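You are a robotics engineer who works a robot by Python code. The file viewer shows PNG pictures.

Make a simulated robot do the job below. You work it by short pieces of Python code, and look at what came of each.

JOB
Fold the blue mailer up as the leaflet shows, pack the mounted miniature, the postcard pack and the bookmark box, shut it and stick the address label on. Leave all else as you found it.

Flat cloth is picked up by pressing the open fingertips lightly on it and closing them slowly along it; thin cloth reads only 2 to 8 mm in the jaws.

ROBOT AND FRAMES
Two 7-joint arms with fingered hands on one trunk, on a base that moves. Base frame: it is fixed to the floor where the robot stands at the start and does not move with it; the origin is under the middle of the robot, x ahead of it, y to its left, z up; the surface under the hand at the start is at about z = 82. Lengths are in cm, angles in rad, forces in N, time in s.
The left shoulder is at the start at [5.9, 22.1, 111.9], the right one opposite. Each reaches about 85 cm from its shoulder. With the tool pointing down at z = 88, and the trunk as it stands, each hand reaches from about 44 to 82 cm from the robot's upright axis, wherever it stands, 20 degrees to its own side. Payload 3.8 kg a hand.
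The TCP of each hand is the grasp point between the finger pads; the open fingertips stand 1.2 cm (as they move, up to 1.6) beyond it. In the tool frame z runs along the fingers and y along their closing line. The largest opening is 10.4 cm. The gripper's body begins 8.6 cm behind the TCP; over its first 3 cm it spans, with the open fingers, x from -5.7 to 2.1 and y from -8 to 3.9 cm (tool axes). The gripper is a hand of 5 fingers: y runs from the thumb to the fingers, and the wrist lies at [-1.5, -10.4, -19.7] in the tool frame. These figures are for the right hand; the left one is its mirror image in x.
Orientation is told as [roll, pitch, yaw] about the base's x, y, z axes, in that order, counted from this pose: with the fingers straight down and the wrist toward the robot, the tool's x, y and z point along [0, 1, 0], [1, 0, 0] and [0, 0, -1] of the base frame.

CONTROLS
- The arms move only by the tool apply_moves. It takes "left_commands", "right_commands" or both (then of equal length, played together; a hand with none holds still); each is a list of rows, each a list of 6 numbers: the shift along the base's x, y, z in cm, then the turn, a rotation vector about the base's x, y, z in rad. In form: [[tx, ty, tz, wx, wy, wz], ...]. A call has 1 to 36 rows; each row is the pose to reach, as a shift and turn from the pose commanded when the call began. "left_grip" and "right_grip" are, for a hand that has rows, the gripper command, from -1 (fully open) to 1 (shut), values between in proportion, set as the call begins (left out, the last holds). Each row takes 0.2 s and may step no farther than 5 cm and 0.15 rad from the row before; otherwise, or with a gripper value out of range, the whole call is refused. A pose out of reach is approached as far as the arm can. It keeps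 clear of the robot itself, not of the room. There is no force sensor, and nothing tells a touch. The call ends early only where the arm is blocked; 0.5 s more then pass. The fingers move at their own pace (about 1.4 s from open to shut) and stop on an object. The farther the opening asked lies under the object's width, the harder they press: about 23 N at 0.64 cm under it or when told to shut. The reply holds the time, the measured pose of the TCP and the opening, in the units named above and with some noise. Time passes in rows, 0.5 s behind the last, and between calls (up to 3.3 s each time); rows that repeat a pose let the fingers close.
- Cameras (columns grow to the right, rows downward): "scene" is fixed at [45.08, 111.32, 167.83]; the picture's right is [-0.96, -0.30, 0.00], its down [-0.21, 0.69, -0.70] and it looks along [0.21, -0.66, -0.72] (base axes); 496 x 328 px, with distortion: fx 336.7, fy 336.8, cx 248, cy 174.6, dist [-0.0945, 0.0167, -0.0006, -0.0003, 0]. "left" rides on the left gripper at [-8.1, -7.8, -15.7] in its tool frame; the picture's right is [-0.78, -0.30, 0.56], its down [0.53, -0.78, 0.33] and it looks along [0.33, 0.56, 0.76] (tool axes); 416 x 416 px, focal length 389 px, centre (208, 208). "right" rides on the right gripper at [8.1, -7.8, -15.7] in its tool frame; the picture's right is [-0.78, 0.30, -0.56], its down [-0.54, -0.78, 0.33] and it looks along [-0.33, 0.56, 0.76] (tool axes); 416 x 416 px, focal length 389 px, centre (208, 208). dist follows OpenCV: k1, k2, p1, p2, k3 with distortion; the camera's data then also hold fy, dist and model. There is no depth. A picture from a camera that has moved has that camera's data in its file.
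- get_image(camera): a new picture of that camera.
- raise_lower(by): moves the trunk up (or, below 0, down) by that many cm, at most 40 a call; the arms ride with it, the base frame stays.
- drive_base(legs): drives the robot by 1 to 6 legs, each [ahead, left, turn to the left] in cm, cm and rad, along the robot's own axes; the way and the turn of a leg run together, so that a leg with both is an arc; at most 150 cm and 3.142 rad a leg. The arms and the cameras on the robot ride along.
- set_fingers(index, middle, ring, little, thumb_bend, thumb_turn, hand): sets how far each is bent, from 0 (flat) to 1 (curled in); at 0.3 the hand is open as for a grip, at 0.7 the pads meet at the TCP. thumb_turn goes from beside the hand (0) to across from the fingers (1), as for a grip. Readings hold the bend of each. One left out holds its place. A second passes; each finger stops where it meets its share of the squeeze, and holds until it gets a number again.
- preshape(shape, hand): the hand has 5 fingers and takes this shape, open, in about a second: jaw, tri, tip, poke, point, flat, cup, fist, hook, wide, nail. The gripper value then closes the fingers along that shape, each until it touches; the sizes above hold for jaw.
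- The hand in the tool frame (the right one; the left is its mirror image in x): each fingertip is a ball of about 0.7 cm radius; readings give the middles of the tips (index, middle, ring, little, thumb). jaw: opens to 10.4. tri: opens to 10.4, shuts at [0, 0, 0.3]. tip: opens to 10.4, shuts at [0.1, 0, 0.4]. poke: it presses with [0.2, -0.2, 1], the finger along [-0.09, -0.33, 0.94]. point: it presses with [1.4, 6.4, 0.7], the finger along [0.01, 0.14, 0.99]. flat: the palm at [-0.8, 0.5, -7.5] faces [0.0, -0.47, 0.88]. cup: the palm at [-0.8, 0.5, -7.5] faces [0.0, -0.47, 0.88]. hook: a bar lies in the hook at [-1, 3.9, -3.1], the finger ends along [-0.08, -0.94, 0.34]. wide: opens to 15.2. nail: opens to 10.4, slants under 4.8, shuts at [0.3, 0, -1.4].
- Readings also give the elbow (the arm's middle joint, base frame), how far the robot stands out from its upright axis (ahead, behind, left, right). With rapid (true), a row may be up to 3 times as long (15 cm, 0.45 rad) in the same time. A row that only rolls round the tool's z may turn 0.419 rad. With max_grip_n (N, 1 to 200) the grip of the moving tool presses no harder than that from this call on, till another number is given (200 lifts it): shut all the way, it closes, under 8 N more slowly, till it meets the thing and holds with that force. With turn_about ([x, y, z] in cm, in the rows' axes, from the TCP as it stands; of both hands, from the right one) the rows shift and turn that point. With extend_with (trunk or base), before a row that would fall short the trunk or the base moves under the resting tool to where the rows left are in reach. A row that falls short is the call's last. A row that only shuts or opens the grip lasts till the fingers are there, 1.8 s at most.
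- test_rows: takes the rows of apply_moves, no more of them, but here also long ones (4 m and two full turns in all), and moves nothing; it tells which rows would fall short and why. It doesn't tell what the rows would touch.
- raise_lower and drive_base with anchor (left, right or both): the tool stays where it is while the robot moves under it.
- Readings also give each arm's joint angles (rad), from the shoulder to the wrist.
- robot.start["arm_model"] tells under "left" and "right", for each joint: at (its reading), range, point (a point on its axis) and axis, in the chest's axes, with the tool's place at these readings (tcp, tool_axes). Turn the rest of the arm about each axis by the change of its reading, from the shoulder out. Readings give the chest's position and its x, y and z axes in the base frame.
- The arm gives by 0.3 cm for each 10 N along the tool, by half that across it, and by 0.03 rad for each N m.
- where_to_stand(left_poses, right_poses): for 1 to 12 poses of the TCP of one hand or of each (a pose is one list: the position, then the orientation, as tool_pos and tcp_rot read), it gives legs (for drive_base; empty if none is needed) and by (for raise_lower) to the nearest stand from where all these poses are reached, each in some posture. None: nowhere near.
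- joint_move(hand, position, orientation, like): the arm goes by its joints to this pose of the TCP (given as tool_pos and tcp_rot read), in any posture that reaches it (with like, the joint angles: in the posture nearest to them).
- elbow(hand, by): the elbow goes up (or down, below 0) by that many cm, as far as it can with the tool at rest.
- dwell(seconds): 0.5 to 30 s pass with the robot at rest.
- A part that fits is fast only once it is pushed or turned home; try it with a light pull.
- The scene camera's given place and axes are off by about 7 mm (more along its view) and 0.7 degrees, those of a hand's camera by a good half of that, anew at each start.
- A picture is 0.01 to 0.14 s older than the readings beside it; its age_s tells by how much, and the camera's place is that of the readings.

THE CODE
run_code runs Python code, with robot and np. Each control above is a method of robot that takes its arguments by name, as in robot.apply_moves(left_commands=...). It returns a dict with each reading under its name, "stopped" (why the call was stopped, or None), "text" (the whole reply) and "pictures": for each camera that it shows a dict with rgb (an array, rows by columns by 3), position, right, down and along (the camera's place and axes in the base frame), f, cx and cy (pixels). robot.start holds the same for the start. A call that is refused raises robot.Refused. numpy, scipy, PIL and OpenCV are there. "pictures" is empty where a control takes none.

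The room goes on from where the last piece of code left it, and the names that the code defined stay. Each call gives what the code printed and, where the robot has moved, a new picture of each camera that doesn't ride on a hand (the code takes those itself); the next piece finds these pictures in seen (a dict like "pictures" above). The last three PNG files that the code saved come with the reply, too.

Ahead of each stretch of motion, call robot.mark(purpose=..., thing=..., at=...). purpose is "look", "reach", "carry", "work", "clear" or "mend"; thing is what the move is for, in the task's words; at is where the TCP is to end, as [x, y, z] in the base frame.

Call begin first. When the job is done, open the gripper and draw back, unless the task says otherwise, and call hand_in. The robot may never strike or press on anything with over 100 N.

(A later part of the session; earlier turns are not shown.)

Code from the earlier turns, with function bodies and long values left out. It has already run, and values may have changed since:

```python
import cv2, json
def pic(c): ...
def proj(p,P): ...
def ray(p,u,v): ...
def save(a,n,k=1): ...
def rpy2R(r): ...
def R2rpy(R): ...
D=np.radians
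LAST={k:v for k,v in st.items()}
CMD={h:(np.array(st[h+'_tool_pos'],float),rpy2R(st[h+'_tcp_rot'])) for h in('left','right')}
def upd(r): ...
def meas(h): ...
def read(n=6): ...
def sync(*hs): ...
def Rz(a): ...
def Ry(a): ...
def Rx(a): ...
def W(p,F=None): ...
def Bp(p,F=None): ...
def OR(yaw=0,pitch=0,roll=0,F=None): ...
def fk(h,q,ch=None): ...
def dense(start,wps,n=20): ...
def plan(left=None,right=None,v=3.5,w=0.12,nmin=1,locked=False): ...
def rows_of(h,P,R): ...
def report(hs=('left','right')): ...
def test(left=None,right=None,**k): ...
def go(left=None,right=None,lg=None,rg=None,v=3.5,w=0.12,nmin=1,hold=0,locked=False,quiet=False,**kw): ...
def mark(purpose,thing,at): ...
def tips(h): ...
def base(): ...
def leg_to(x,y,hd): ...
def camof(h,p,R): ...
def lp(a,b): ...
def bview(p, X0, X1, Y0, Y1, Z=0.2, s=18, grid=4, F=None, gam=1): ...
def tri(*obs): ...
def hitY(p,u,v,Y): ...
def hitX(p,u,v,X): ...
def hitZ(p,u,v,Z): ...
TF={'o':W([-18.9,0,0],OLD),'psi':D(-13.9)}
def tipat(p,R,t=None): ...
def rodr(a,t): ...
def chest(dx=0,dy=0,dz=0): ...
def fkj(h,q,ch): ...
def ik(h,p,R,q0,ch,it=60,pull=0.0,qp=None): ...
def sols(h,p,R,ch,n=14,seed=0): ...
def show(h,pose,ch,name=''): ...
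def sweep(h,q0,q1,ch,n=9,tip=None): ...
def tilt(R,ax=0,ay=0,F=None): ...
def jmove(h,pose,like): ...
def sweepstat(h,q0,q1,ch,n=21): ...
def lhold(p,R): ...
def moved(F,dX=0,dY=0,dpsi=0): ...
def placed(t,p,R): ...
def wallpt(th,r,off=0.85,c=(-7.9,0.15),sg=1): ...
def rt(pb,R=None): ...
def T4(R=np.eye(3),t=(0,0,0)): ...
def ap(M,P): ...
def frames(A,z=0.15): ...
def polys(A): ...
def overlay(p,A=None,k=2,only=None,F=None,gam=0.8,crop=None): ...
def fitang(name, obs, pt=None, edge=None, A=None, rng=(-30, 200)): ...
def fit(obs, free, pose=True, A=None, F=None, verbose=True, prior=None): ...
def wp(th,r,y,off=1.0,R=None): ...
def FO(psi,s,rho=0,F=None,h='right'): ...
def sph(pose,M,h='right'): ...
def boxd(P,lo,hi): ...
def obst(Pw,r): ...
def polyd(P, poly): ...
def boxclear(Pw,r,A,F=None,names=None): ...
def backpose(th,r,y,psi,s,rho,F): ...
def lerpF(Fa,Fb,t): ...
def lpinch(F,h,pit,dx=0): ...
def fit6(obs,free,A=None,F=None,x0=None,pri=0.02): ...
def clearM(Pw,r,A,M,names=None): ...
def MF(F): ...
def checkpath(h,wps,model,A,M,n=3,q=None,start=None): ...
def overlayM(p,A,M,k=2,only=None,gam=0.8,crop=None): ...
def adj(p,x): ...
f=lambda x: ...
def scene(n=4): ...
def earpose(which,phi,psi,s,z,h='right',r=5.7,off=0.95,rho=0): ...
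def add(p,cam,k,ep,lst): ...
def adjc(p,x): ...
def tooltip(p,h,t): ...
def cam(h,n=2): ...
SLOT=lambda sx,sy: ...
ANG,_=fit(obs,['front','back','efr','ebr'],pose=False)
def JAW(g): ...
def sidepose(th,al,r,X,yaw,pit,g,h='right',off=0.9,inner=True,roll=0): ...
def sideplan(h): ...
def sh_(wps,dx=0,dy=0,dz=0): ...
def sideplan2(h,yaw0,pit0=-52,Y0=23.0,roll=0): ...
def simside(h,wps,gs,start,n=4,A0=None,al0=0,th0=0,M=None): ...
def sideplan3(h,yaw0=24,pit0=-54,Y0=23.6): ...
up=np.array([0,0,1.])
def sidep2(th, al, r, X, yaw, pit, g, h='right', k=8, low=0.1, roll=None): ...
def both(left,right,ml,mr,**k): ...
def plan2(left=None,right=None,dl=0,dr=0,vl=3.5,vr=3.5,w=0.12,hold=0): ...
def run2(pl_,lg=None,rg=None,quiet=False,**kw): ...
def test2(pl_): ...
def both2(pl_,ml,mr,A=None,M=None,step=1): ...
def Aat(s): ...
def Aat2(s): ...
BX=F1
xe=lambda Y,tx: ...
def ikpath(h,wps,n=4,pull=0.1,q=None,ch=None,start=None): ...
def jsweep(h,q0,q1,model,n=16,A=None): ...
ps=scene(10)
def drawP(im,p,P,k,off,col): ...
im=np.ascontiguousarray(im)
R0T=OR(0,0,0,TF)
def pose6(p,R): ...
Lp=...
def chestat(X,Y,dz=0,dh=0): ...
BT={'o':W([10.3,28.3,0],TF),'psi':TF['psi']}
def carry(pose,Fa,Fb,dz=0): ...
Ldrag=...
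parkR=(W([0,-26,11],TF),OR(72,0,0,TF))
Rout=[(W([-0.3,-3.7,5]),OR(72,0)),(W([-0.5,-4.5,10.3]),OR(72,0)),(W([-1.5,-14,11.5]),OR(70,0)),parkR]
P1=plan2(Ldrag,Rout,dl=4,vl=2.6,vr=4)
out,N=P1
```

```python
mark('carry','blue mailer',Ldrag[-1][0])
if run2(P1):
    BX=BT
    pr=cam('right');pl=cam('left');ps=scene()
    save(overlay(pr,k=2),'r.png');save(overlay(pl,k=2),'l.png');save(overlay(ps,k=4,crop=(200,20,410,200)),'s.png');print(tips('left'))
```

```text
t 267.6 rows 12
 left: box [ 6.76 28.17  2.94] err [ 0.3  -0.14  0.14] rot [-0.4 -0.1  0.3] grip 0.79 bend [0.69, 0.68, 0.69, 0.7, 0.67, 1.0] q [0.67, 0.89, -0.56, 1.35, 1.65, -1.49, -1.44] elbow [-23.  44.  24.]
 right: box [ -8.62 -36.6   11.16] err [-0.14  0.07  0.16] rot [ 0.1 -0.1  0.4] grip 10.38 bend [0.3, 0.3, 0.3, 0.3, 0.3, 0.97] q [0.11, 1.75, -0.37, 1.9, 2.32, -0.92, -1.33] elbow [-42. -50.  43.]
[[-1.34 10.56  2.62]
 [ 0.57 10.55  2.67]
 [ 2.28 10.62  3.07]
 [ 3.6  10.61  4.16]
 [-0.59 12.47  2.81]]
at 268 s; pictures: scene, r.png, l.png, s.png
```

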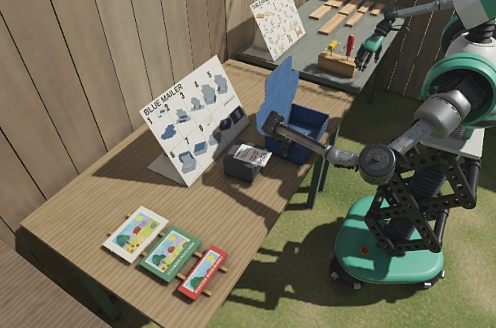

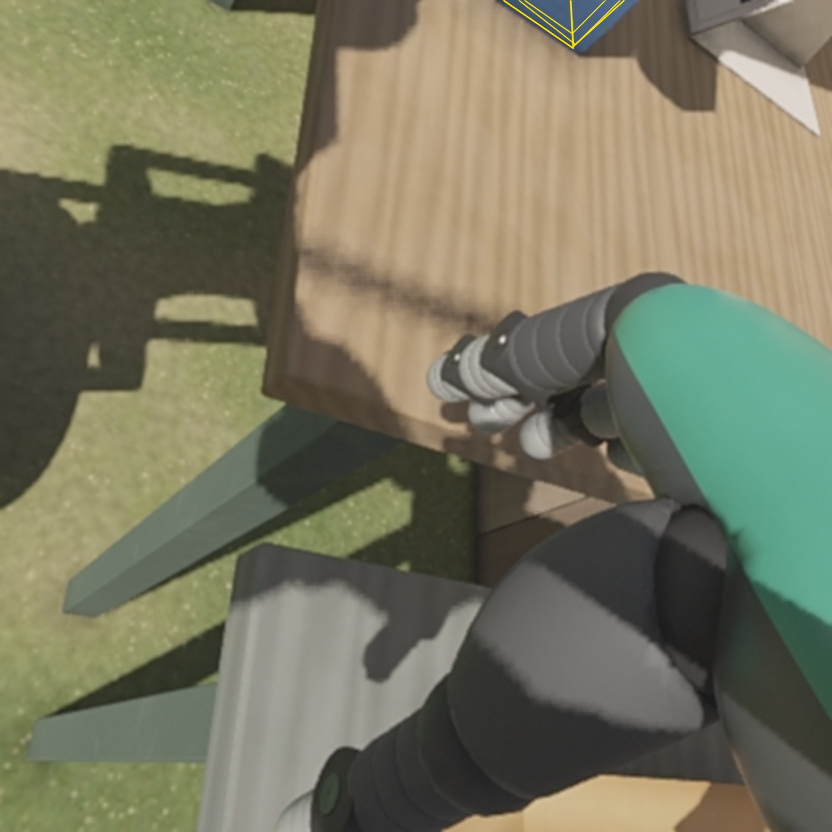

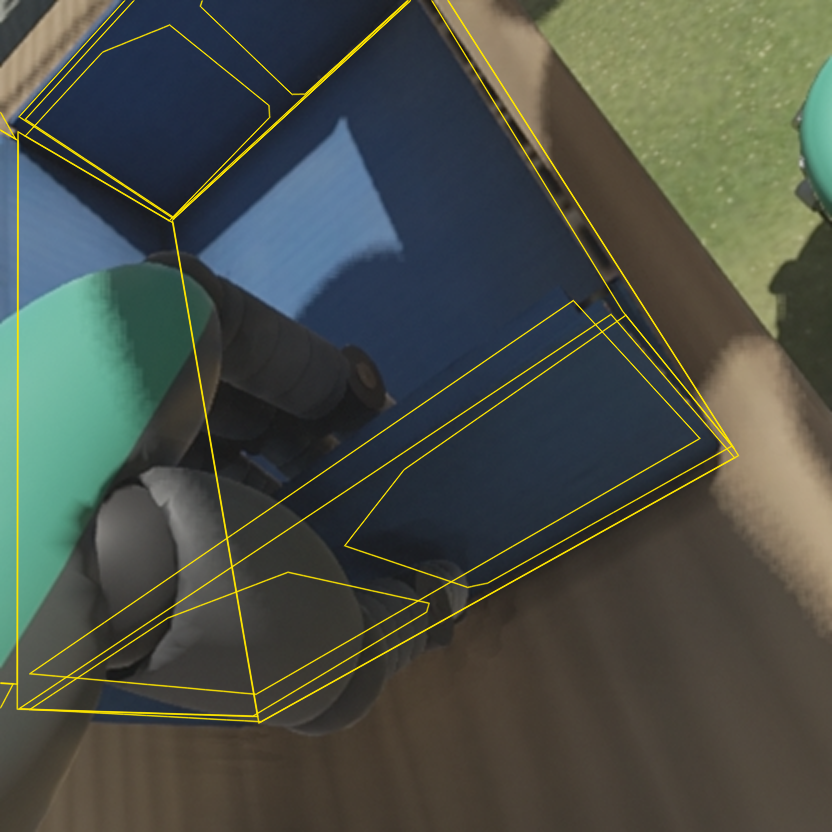

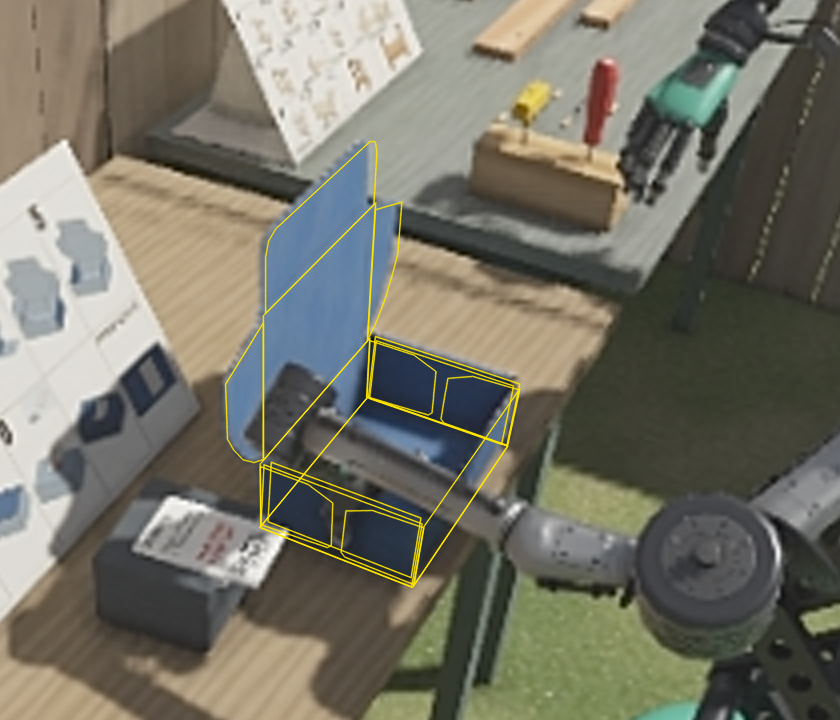

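```python
p0,R0l=CMD['left']
hovM=(W([15.0,58,14],TF),R0T)
Lw=[(p0+up*4+Rz(TF['psi'])@[-0.3,0,0],R0l),(W([8.5,41,10.5],TF),OR(-85,0,0,TF)),(W([9,48,14],TF),OR(-50,0,0,TF)),hovM]
P1=plan2(Lw,dl=2,vl=4,w=0.135);both2(P1,JAW(0.1),JAW(-1))
if test2(P1):
    mark('clear','blue mailer: left side wall',hovM[0])
    run2(P1,lg=0.1)
    ps=scene();pl=cam('left');save(overlay(ps,k=4,crop=(180,20,410,200),only=['base','lid']),'s.png');save(pl['rgb'],'l.png',2)
```

```text
0 hands 54.1 L {'base': (1.3, 4), 'sl': (1.1, 18)} {'stand': 1.2} R {} {}
1 hands 54.1 L {'base': (1.3, 4), 'sl': (1.1, 18)} {'stand': 1.2} R {} {}
2 hands 53.9 L {} {'stand': 1.3} R {} {}
3 hands 54.0 L {'il': (1.3, 4)} {'stand': 2.0} R {} {}
4 hands 55.2 L {} {'stand': 3.1} R {} {}
5 hands 56.7 L {} {} R {} {}
6 hands 58.6 L {} {} R {} {}
7 hands 60.7 L {} {} R {} {}
8 hands 62.7 L {} {} R {} {}
9 hands 64.7 L {} {} R {} {}
10 hands 66.9 L {} {} R {} {}
11 hands 67.2 L {} {} R {} {}
12 hands 67.2 L {} {} R {} {}
13 hands 67.5 L {} {} R {} {}
14 hands 67.9 L {} {} R {} {}
15 hands 68.1 L {} {} R {} {}
16 rows: every row is in reach
left 
t 273.0 rows 16
 left: box [ 4.67 29.71 13.81] err [-0.03  0.01 -0.19] rot [-0.1 -0.  -0.1] grip 4.69 bend [0.52, 0.52, 0.52, 0.52, 0.52, 1.0] q [0.52, 1.29, -0.36, 1.54, 1.27, -1.01, 0.08] elbow [-39.  31.  31.]
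 right: box [-10.41 -54.21  11.16] err [-0.11  0.09  0.16] rot [ 0.2 -0.   0.4] grip 10.38 bend [0.3, 0.3, 0.3, 0.3, 0.3, 0.97] q [0.11, 1.75, -0.38, 1.9, 2.32, -0.92, -1.33] elbow [-42. -70.  43.]
at 273 s; pictures: scene, s.png, l.png
```

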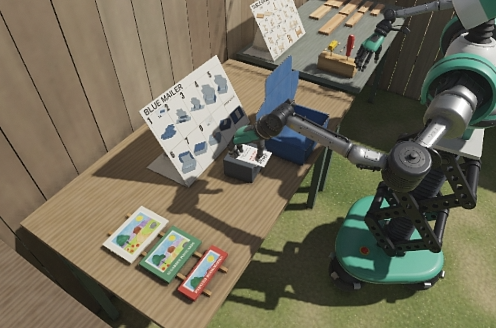

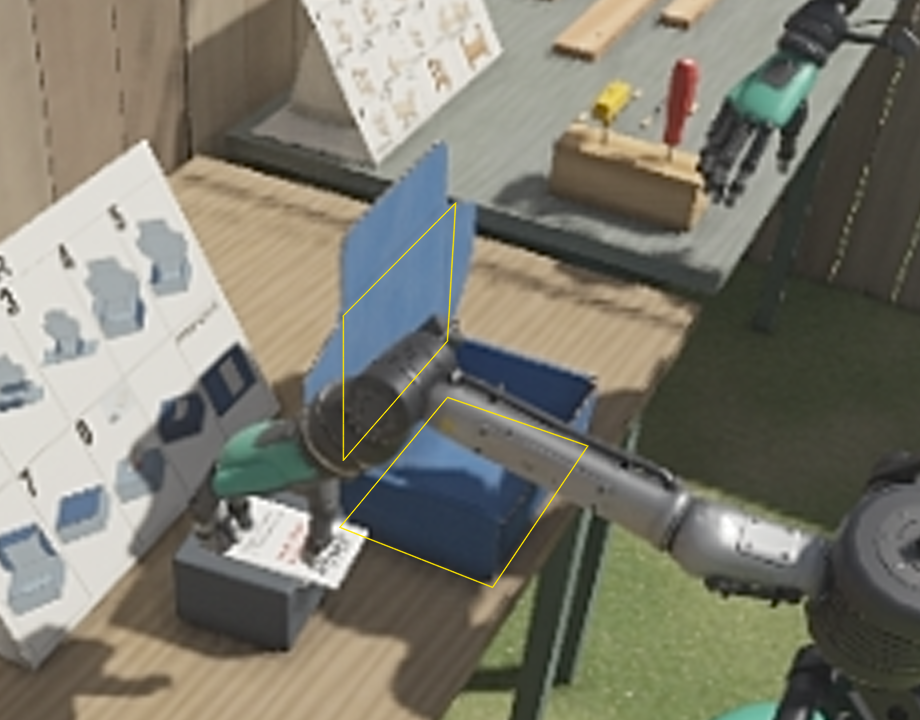

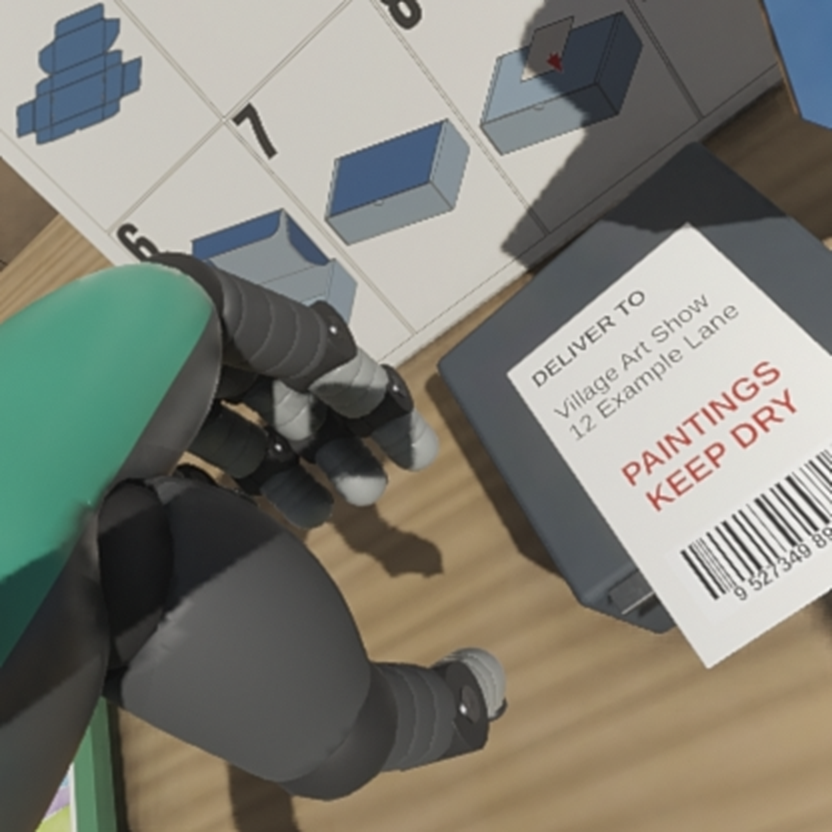

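```python
pLab=cam('left',4)
o=W([-29.5,44,0],TF);leg=leg_to(o[0],o[1],TF['psi']);print(leg)
mark('reach','mounted miniature',W([23.6,93.3,14],TF))
r=upd(robot.drive_base(legs=[leg]));print(r['stopped']);sync();print(Bp([base()[0],base()[1],82.15],TF),np.degrees(base()[2]-TF['psi']),Bp(meas('left')[0],TF),Bp(meas('right')[0],TF));report()
ps=scene();pl=cam('left',4);pr=cam('right',4);save(pl['rgb'],'l.png',2);save(overlay(pr,k=2),'r.png');save(bview(pl,10,46,78,108,Z=2.0,s=25,grid=2,F=TF),'g2.png')
```

```text
[8.624932283610843, 35.3295084839393, -0.0016007660272118196]
None
[-29.28324315  44.54819166   0.        ] -0.022874421679003595 [23.99922962 93.36774405 13.87      ] [ 8.80444557  9.77978117 11.12      ]
 left: box [13.7  65.07 13.87] err [0. 0. 0.] rot [0. 0. 0.] grip 4.69 bend [0.52, 0.52, 0.52, 0.52, 0.52, 1.0] q [0.52, 1.29, -0.36, 1.54, 1.27, -1.01, 0.08] elbow [-30.  66.  32.]
 right: box [ -1.5  -18.52  11.12] err [0. 0. 0.] rot [0. 0. 0.] grip 10.38 bend [0.3, 0.3, 0.3, 0.3, 0.3, 0.97] q [0.11, 1.75, -0.37, 1.9, 2.32, -0.92, -1.33] elbow [-34. -35.  43.]
at 276 s; pictures: scene, l.png, r.png, g2.png
```

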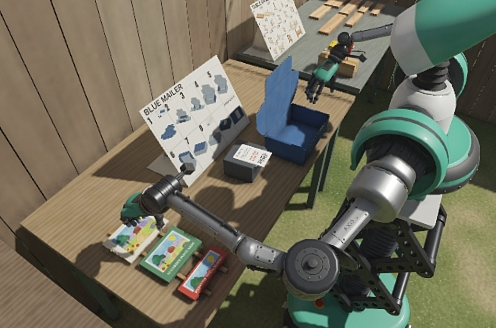

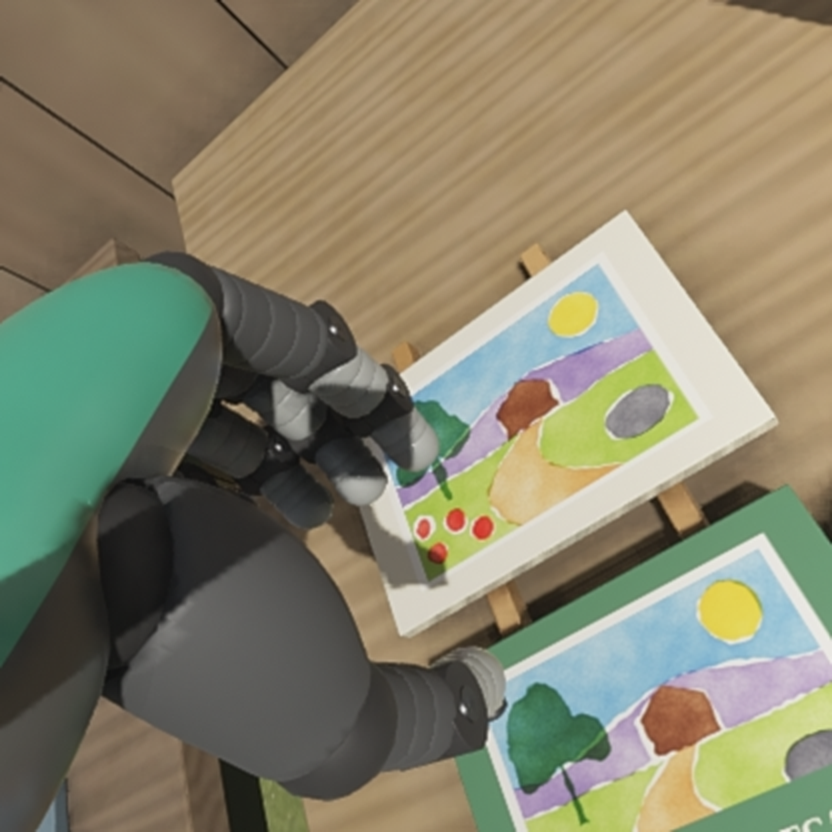

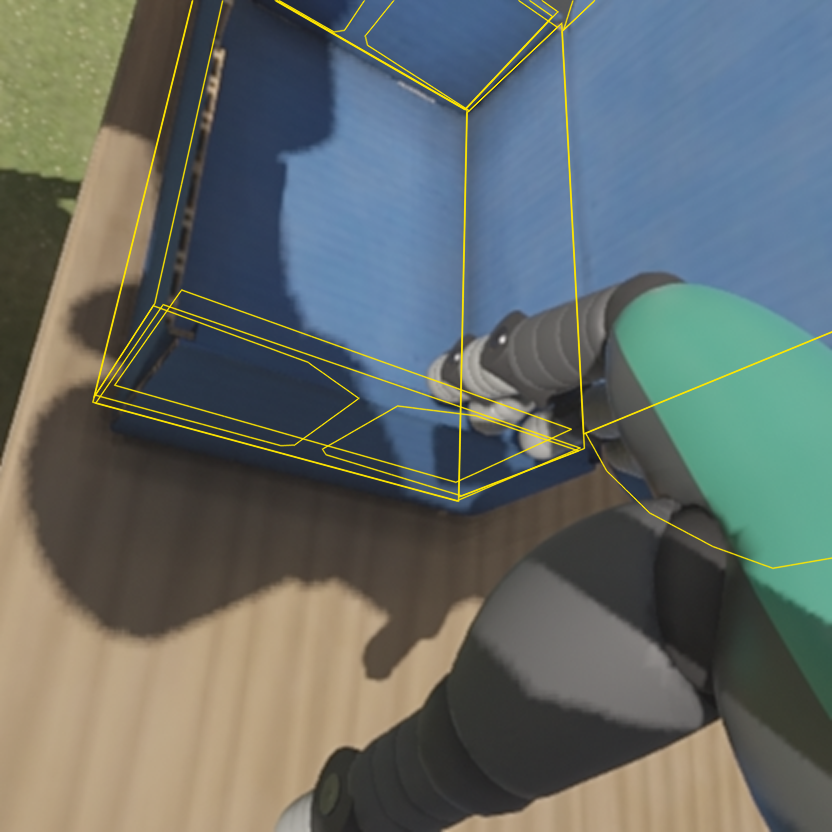

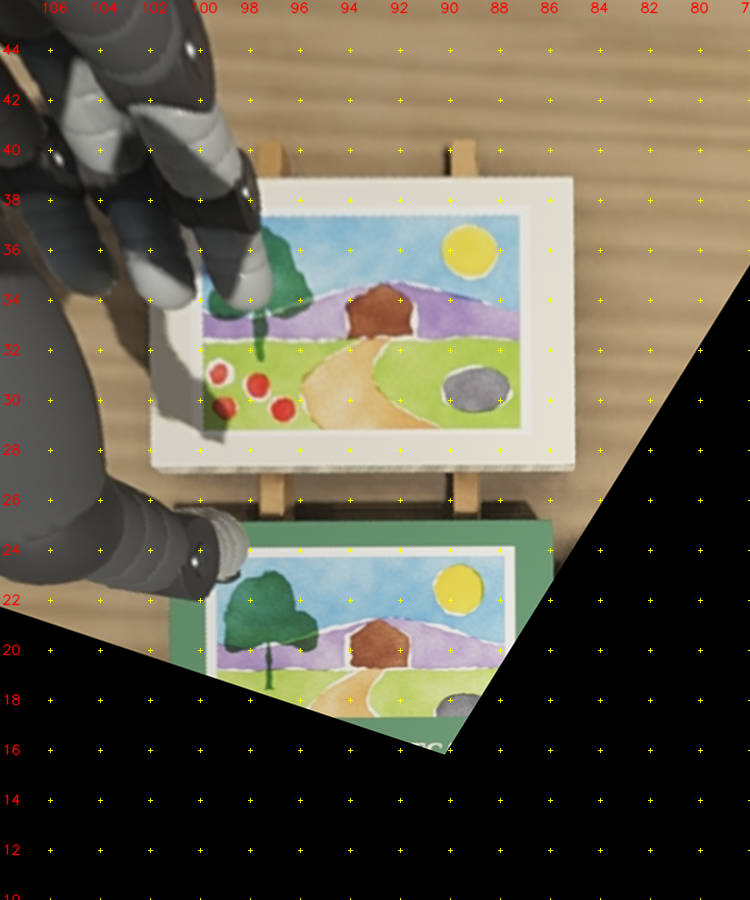

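```python
S_=lambda u,v:(ps,90+u/8,195+v/8);L_=lambda u,v:(pl,u/2,v/2)
for nm,a,b in (('m sun',(395,188),(573,314)),('m fl',(381,402),(483,527)),('m fl2',(343,408),(456,520)),('m rock',(506,241),(638,411)),('m FR',(413,87),(626,210)),('m NR',(630,208),(777,420)),('p sun',(657,345),(729,610)),('p FR',(665,246),(787,486)),('p picFR',(662,285),(766,534)),('slat R end',(312,147),(531,247))):
    P,e=tri(S_(*a),L_(*b));print(nm,Bp(P,TF).round(2),round(e,2))
save(np.hstack([overlay(pl,k=6,only=['x'],gam=1,crop=(290,170,416,290)),overlay(pl,k=6,only=['x'],gam=1,crop=(180,250,300,370))]),'z.png')
save(overlay(pr,k=3,only=['x'],gam=0.55,crop=(0,0,330,290)),'r.png')
save(overlay(ps,k=8,only=['x'],gam=0.7,crop=(245,45,345,175)),'s.png')
```

```text
m sun [35.55 89.13  2.61] 0.02
m fl [29.46 96.5   2.41] 0.01
m fl2 [30.35 97.47  2.54] 0.04
m rock [30.07 88.84  2.76] 0.02
m FR [38.29 85.11  2.75] 0.01
m NR [27.16 85.07  2.51] 0.04
p sun [22.24 89.52  2.8 ] 0.04
p FR [24.81 85.94  2.83] 0.08
p picFR [23.84 87.31  2.69] 0.05
slat R end [39.95 89.27  2.46] 0.05
at 276 s; pictures: z.png, r.png, s.png
```

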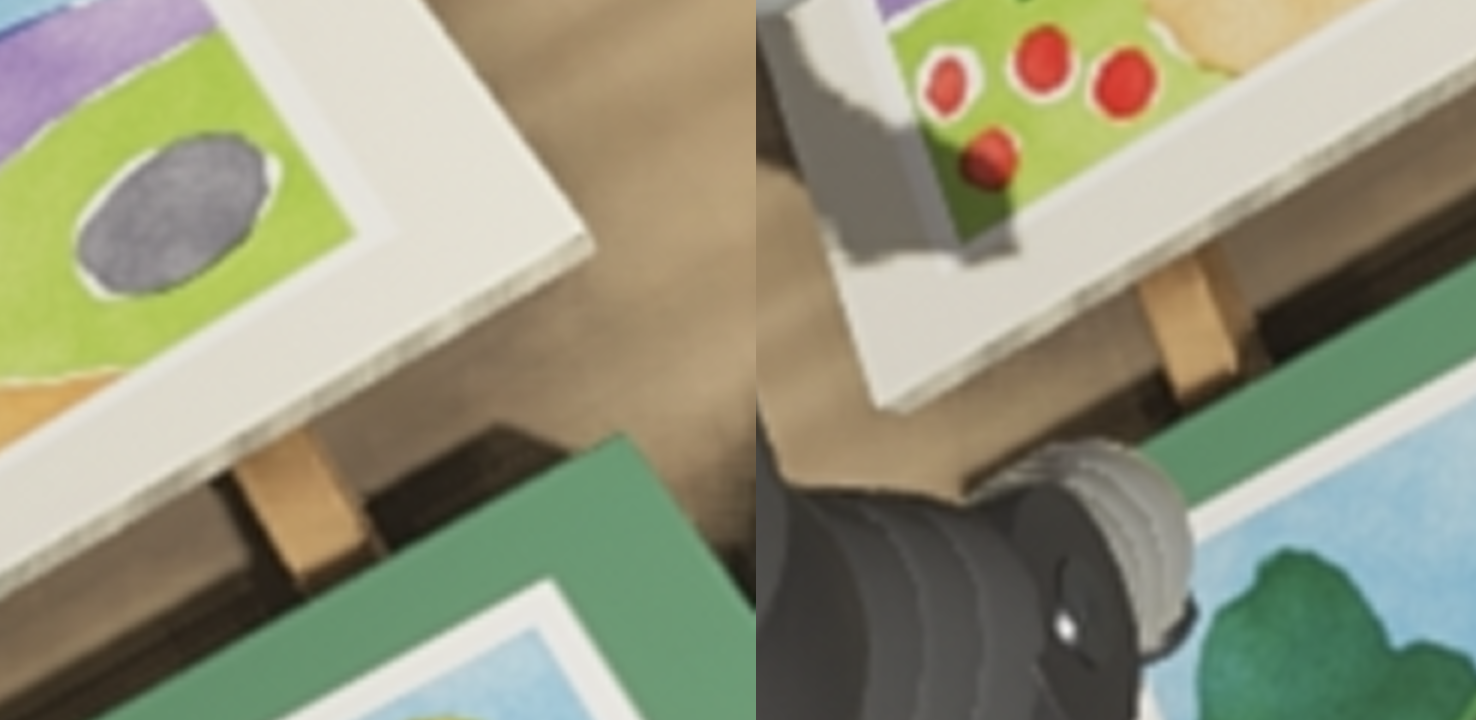

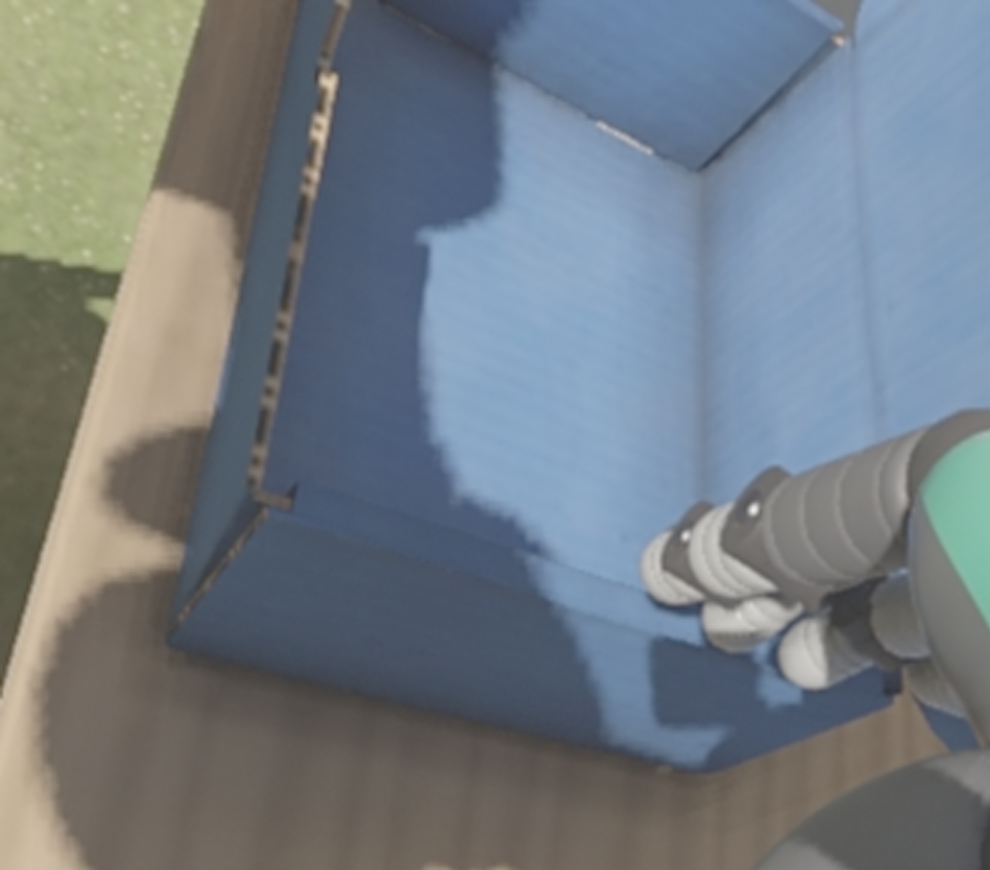

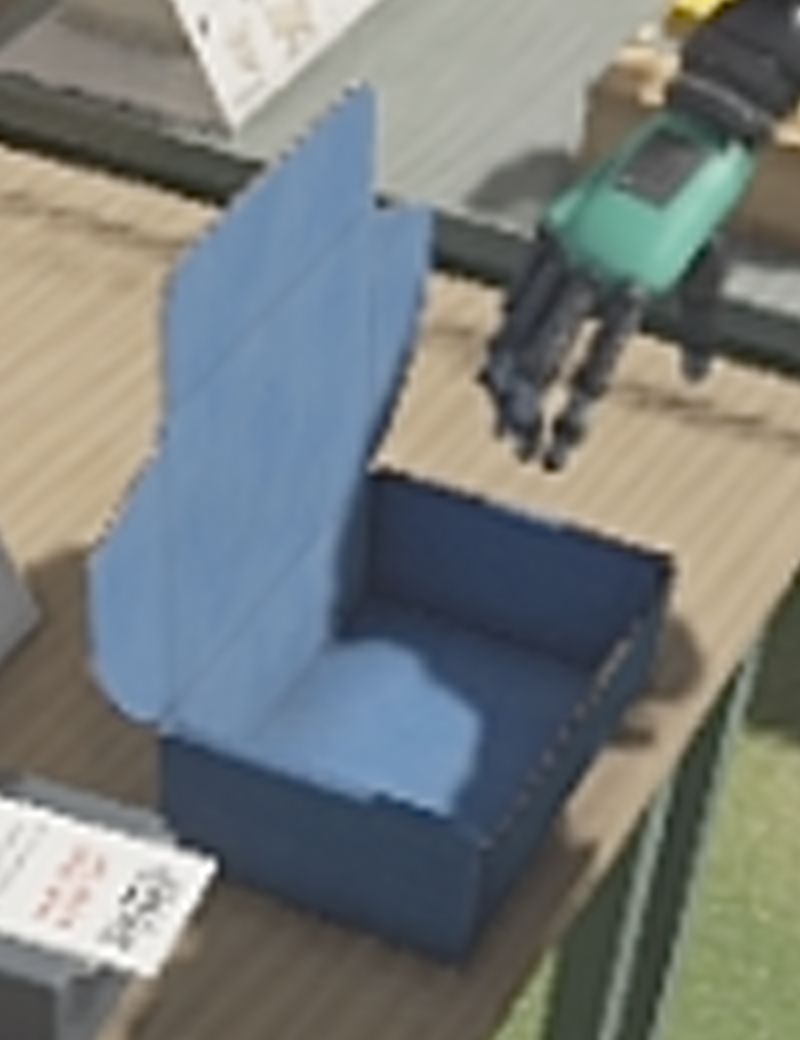

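```python
save(np.hstack([overlay(ps,k=12,only=['x'],gam=0.8,crop=(5,205,55,255)),overlay(pl,k=10,only=['x'],gam=0.8,crop=(60,60,120,120)),overlay(pl,k=15,only=['x'],gam=0.8,crop=(245,110,285,150))]),'z.png')
Rr=lambda u,v:(pr,u/3,v/3);Ss=lambda u,v:(ps,245+u/8,45+v/8)
obs=[(*Rr(703,168),'base',[7.76,11.25,0.14]),(*Rr(626,138),'base',[4.1,11.2,0.2]),(*Rr(168,640),'base',[-7.85,-12.04,-0.05]),(*Rr(700,772),'base',[7.8,-12.04,-0.1]),
     (*Rr(256,488),'front',[-7.3,-11.7,0]),(*Rr(328,75),'front',[-7.3,1.1,0],[-7.3,-11.7,0]),(*Rr(703,480),'base',[7.76,11,0.14],[7.76,-11,0.14]),(*Rr(882,425),'back',[7.45,11,0.14],[7.45,-11,0.14]),(*Rr(853,50),'back',[7.45,11,0.14],[7.45,-11,0.14])]
A1,F1=fit(obs,['front','back'])
obs2=[(*Ss(465,962),'base',[-7.9,12.04,-0.1]),(*Ss(672,556),'base',[-7.85,-12.0,7.6]),(*Ss(483,840),'base',[-7.85,12.0,7.6]),(*Ss(162,735),'base',[7.8,12.0,7.6]),(*Ss(375,470),'base',[7.6,-11.9,7.6])]
A2,F2=fit(obs2,[])
save(overlay(pr,A1,k=2,F=F1,gam=0.6),'r.png');save(overlay(ps,A1,k=8,F=F1,gam=0.7,crop=(245,45,345,175)),'s.png')
```

```text
pose TF [10.75 27.94  0.  ] 1.4 {'front': np.float64(88.1), 'back': np.float64(83.8)} res [-0.2  3.5 -0.9 -1.1 -0.4 -0.2  0.8 -1.9 -0.4  0.4  0.4  0.4  0.3 -0.3]
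pose TF [10.85 27.97  0.  ] 1.8 {} res [-0.   0.8 -0.7 -0.   0.2  0.1  0.2 -0.7  0.3 -0.2]
at 276 s; pictures: z.png, r.png, s.png
```

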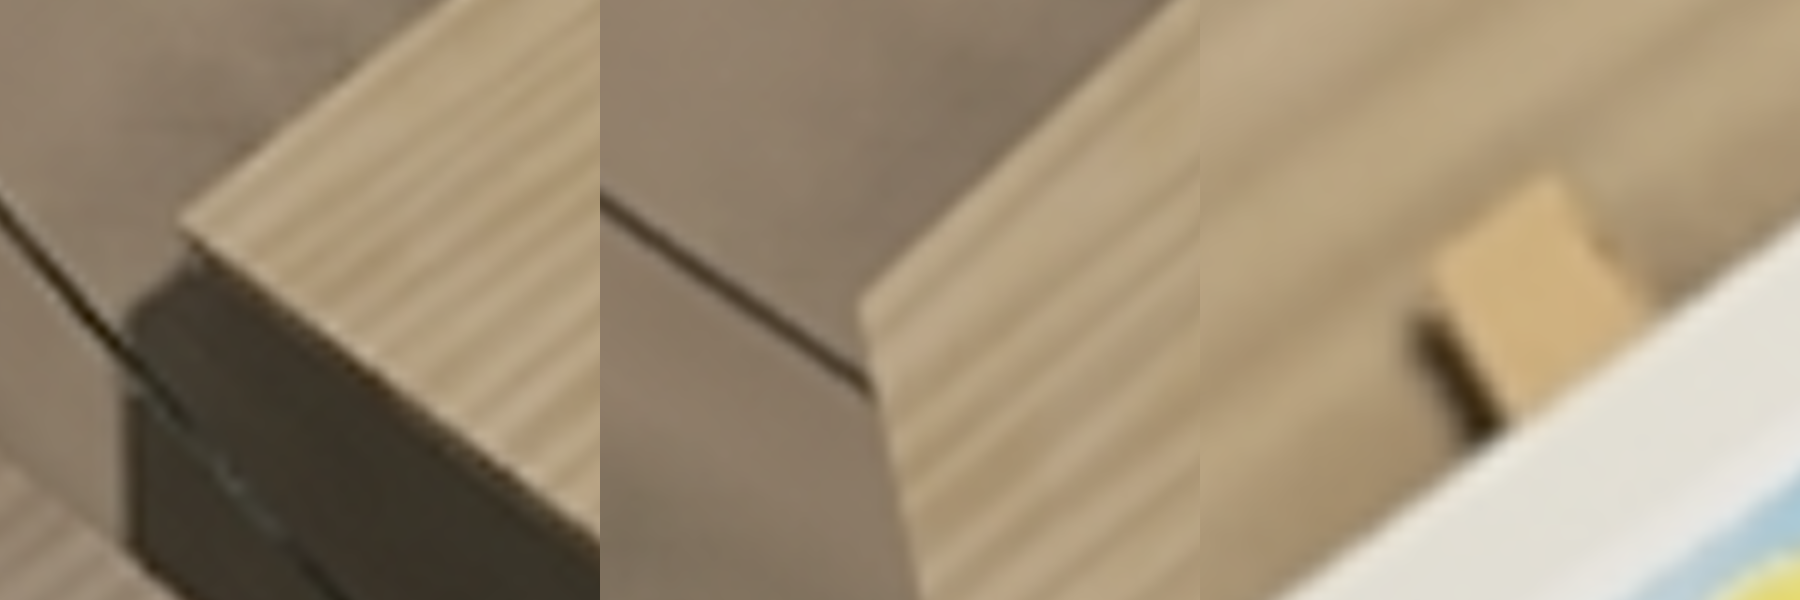

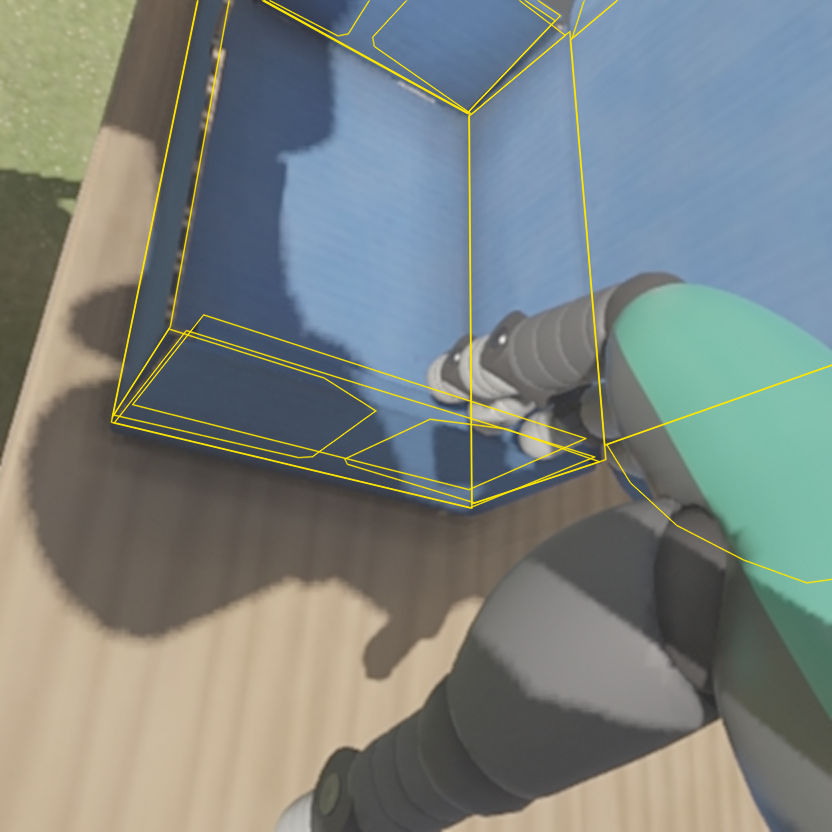

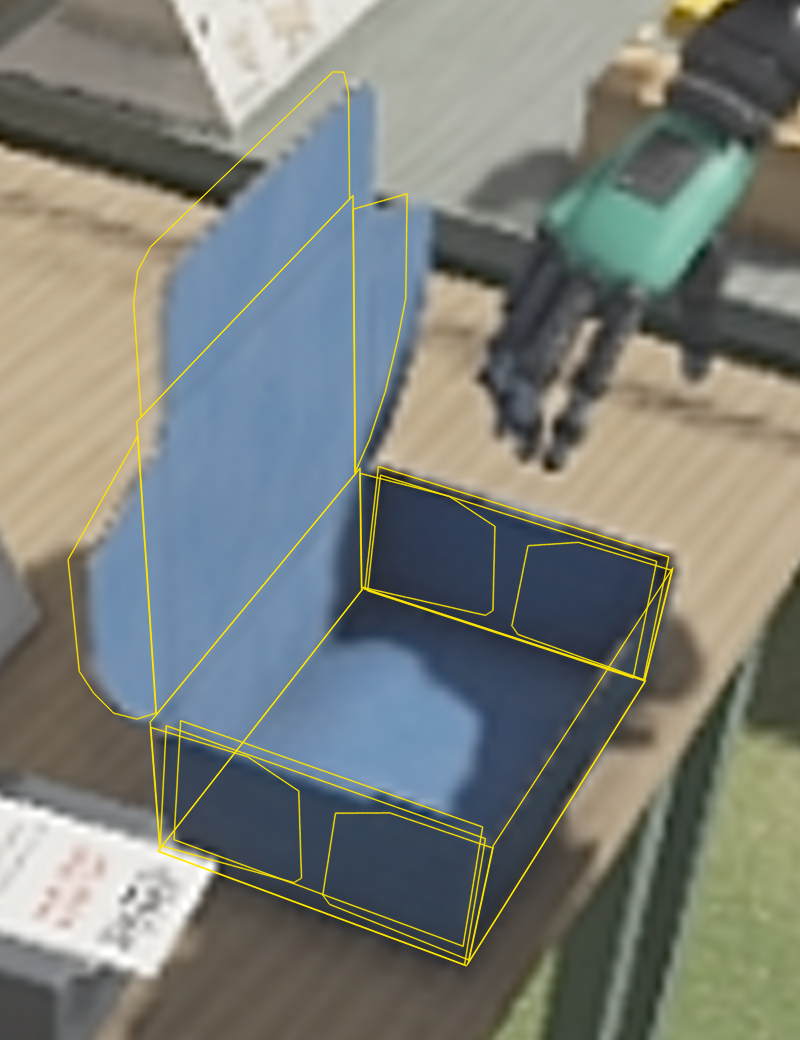

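```python
BX={'o':W([10.8,27.95,0],TF),'psi':TF['psi']+D(1.6)};ANG.update(front=88.3,back=87)
P,e=tri((ps,5+178/12,205+218/12),(pl,60+257/10,60+305/10));print('table corner',Bp(P,TF).round(2),e)
def hitT(p,u,v,Z):
    o=Bp(p['position'],TF);d=Rz(-TF['psi'])@ray(p,u,v);return o+d*(Z-o[2])/d[2]
print('corner Z0 scene',hitT(ps,5+178/12,205+218/12,0).round(2),'left',hitT(pl,60+257/10,60+305/10,0).round(2))
print('left cam',Bp(pl['position'],TF).round(1))
for Z in (1.7,2.1,2.5):
    print(Z,'m NRtop',hitT(pl,290+586/6,170+230/6,Z).round(2)[:2],'NLtop',hitT(pl,180+(877-756)/6,250+405/6,Z).round(2)[:2],'FR',hitT(pl,313,105,Z).round(2)[:2],'pFR',hitT(pl,290+620/6,170+432/6,Z+.3).round(2)[:2])
    print('   scene sun',hitT(*S_(395,188),Z).round(2)[:2],'left sun',hitT(*L_(573,314),Z).round(2)[:2])
print('NR bottom',[hitT(pl,290+596/6,170+246/6,Z).round(2) for Z in (1.0,1.3,1.6)])
print('slat L top right edge',hitT(pl,180+(1234-756)/6,250+350/6,1.2).round(2),'top left',hitT(pl,180+(1170-756)/6,250+372/6,1.2).round(2),'bottom right',hitT(pl,180+(1256-756)/6,250+325/6,0).round(2))
```

```text
table corner [ 68.91 110.36   0.72] 0.15689054075233158
corner Z0 scene [ 69.92 110.15   0.  ] left [ 69.95 110.95   0.  ]
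left cam [16.2 85.6 29.4]
1.7 m NRtop [27.59 85.03] NLtop [ 27.52 102.12] FR [39.15 85.09] pFR [25.22 85.96]
   scene sun [36.22 88.73] left sun [36.18 89.25]
2.1 m NRtop [27.42 85.03] NLtop [ 27.35 101.88] FR [38.81 85.1 ] pFR [25.09 85.96]
   scene sun [35.93 88.91] left sun [35.89 89.2 ]
2.5 m NRtop [27.26 85.04] NLtop [ 27.19 101.64] FR [38.48 85.11] pFR [24.95 85.95]
   scene sun [35.65 89.08] left sun [35.6  89.14]
NR bottom [array([27.64, 85.02,  1.  ]), array([27.52, 85.03,  1.3 ]), array([27.4 , 85.04,  1.6 ])]
slat L top right edge [25.92 96.98  1.2 ] top left [26.08 97.95  1.2 ] bottom right [26.49 97.03  0.  ]
at 276 s; pictures: none, as the robot has not moved
```

```python
MC=np.array([33.36,93.6,1.4])
mark('reach','mounted miniature',W(MC+[0,-0.7,0],TF))
upd(robot.preshape(shape='wide',hand='left'));print(LAST['left_fingertips'],LAST['left_grip_width'])
pre1=(W([33.3,92.9,5.0],TF),R0T)
parkR2=(W([9,3,11],TF),OR(72,0,0,TF))
P1=plan2([(W([30,93.0,10],TF),R0T),pre1],[parkR2],vl=3,vr=2.5)
if test2(P1):
    run2(P1,lg=-0.66)
    def tipsT(h):
        p,R=meas(h);return np.array([Bp(p+R@np.array(t),TF) for t in LAST[h+'_fingertips']]).round(2)
    print(LAST['left_fingertips']);print(tipsT('left'))
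    pl=cam('left',4);save(pl['rgb'],'l.png',2);save(bview(pl,20,46,80,106,Z=1.7,s=30,grid=2,F=TF),'g2.png')
```

```text
[[-0.62, 8.24, -1.43], [1.13, 7.99, -1.09], [2.73, 7.82, -1.27], [4.51, 7.02, -3.1], [0.07, -8.06, -1.18]] 14.66
6 rows: every row is in reach
left 
t 278.6 rows 6
 left: box [24.12 64.44  5.06] err [-0.18  0.14  0.06] rot [-0.3 -0.  -0.1] grip 12.66 bend [0.24, 0.24, 0.23, 0.16, 0.0, 1.0] q [0.86, 0.84, -0.52, 0.98, 1.05, -0.96, -0.18] elbow [-19.  60.  26.]
 right: box [ -2.59 -25.03  10.96] err [-0.09 -0.14 -0.04] rot [ 0.  -0.1  0.2] grip 10.38 bend [0.3, 0.3, 0.3, 0.3, 0.3, 0.97] q [0.18, 1.75, -0.47, 1.71, 2.41, -1.05, -1.52] elbow [-35. -34.  43.]
[[-0.6, 7.04, -0.37], [1.08, 7.01, -0.17], [2.62, 7.02, -0.75], [4.29, 6.77, -2.69], [-0.03, -7.08, -0.51]]
[[40.15 92.43  5.45]
 [40.13 94.11  5.24]
 [40.14 95.65  5.81]
 [39.89 97.33  7.74]
 [26.03 93.02  5.56]]
at 279 s; pictures: scene, l.png, g2.png
```

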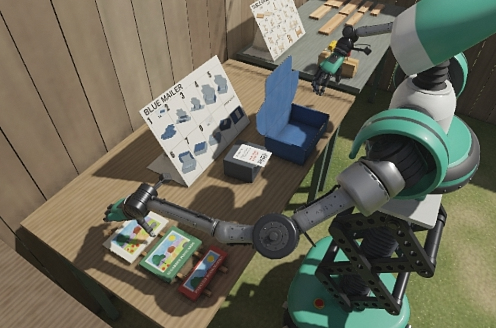

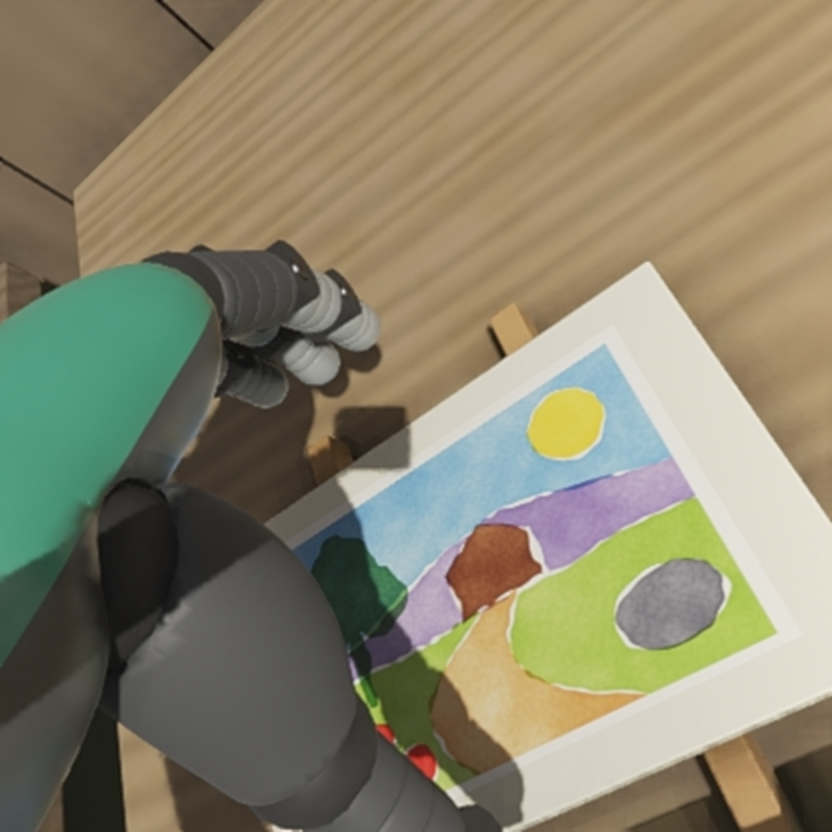

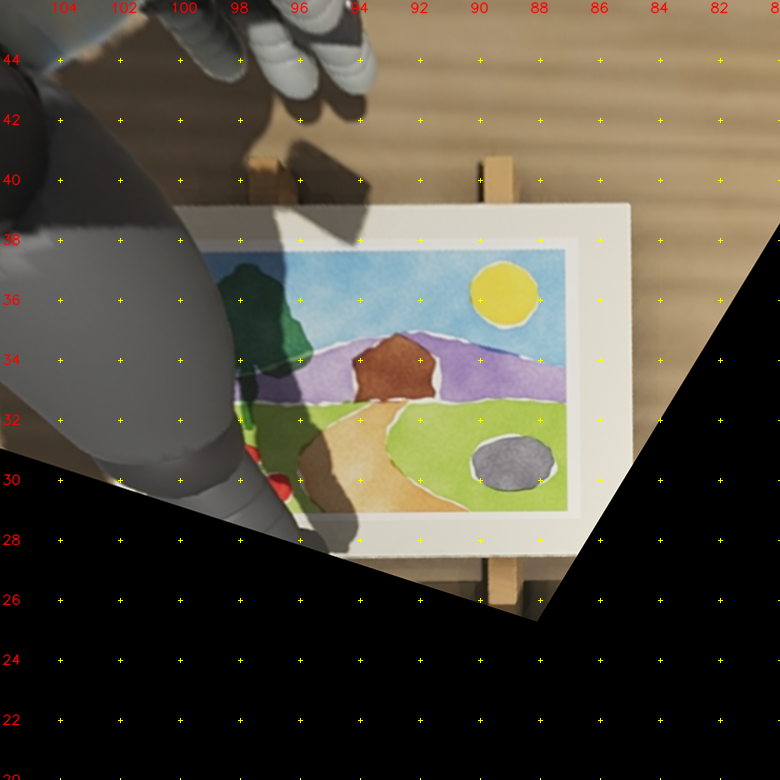

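```python
g1=(W([33.58,92.8,1.32],TF),R0T)
go(left=[(W([33.58,92.8,3.0],TF),R0T),g1],v=2,quiet=True);print(tipsT('left'))
go(left=[g1],lg=1,max_grip_n=12,quiet=True);print(LAST['left_grip_width'],LAST['left_bend'],tipsT('left'),Bp(meas('left')[0],TF).round(2))
pl=cam('left',2);save(pl['rgb'],'l.png',2)
ps=scene();save(overlay(ps,k=8,only=['x'],crop=(90,175,240,310),gam=1),'g.png')
```

```text
[[40.75 92.4   1.65]
 [40.72 94.08  1.44]
 [40.73 95.62  2.01]
 [40.47 97.3   3.95]
 [26.76 92.94  1.56]]
10.85 [0.28, 0.3, 0.31, 0.35, 0.18, 0.96] [[39.54 92.37  1.16]
 [39.38 94.07  0.98]
 [39.21 95.6   1.33]
 [38.66 97.27  3.02]
 [26.77 92.9   1.61]] [33.43 92.98  1.39]
at 281 s; pictures: scene, l.png, g.png
```

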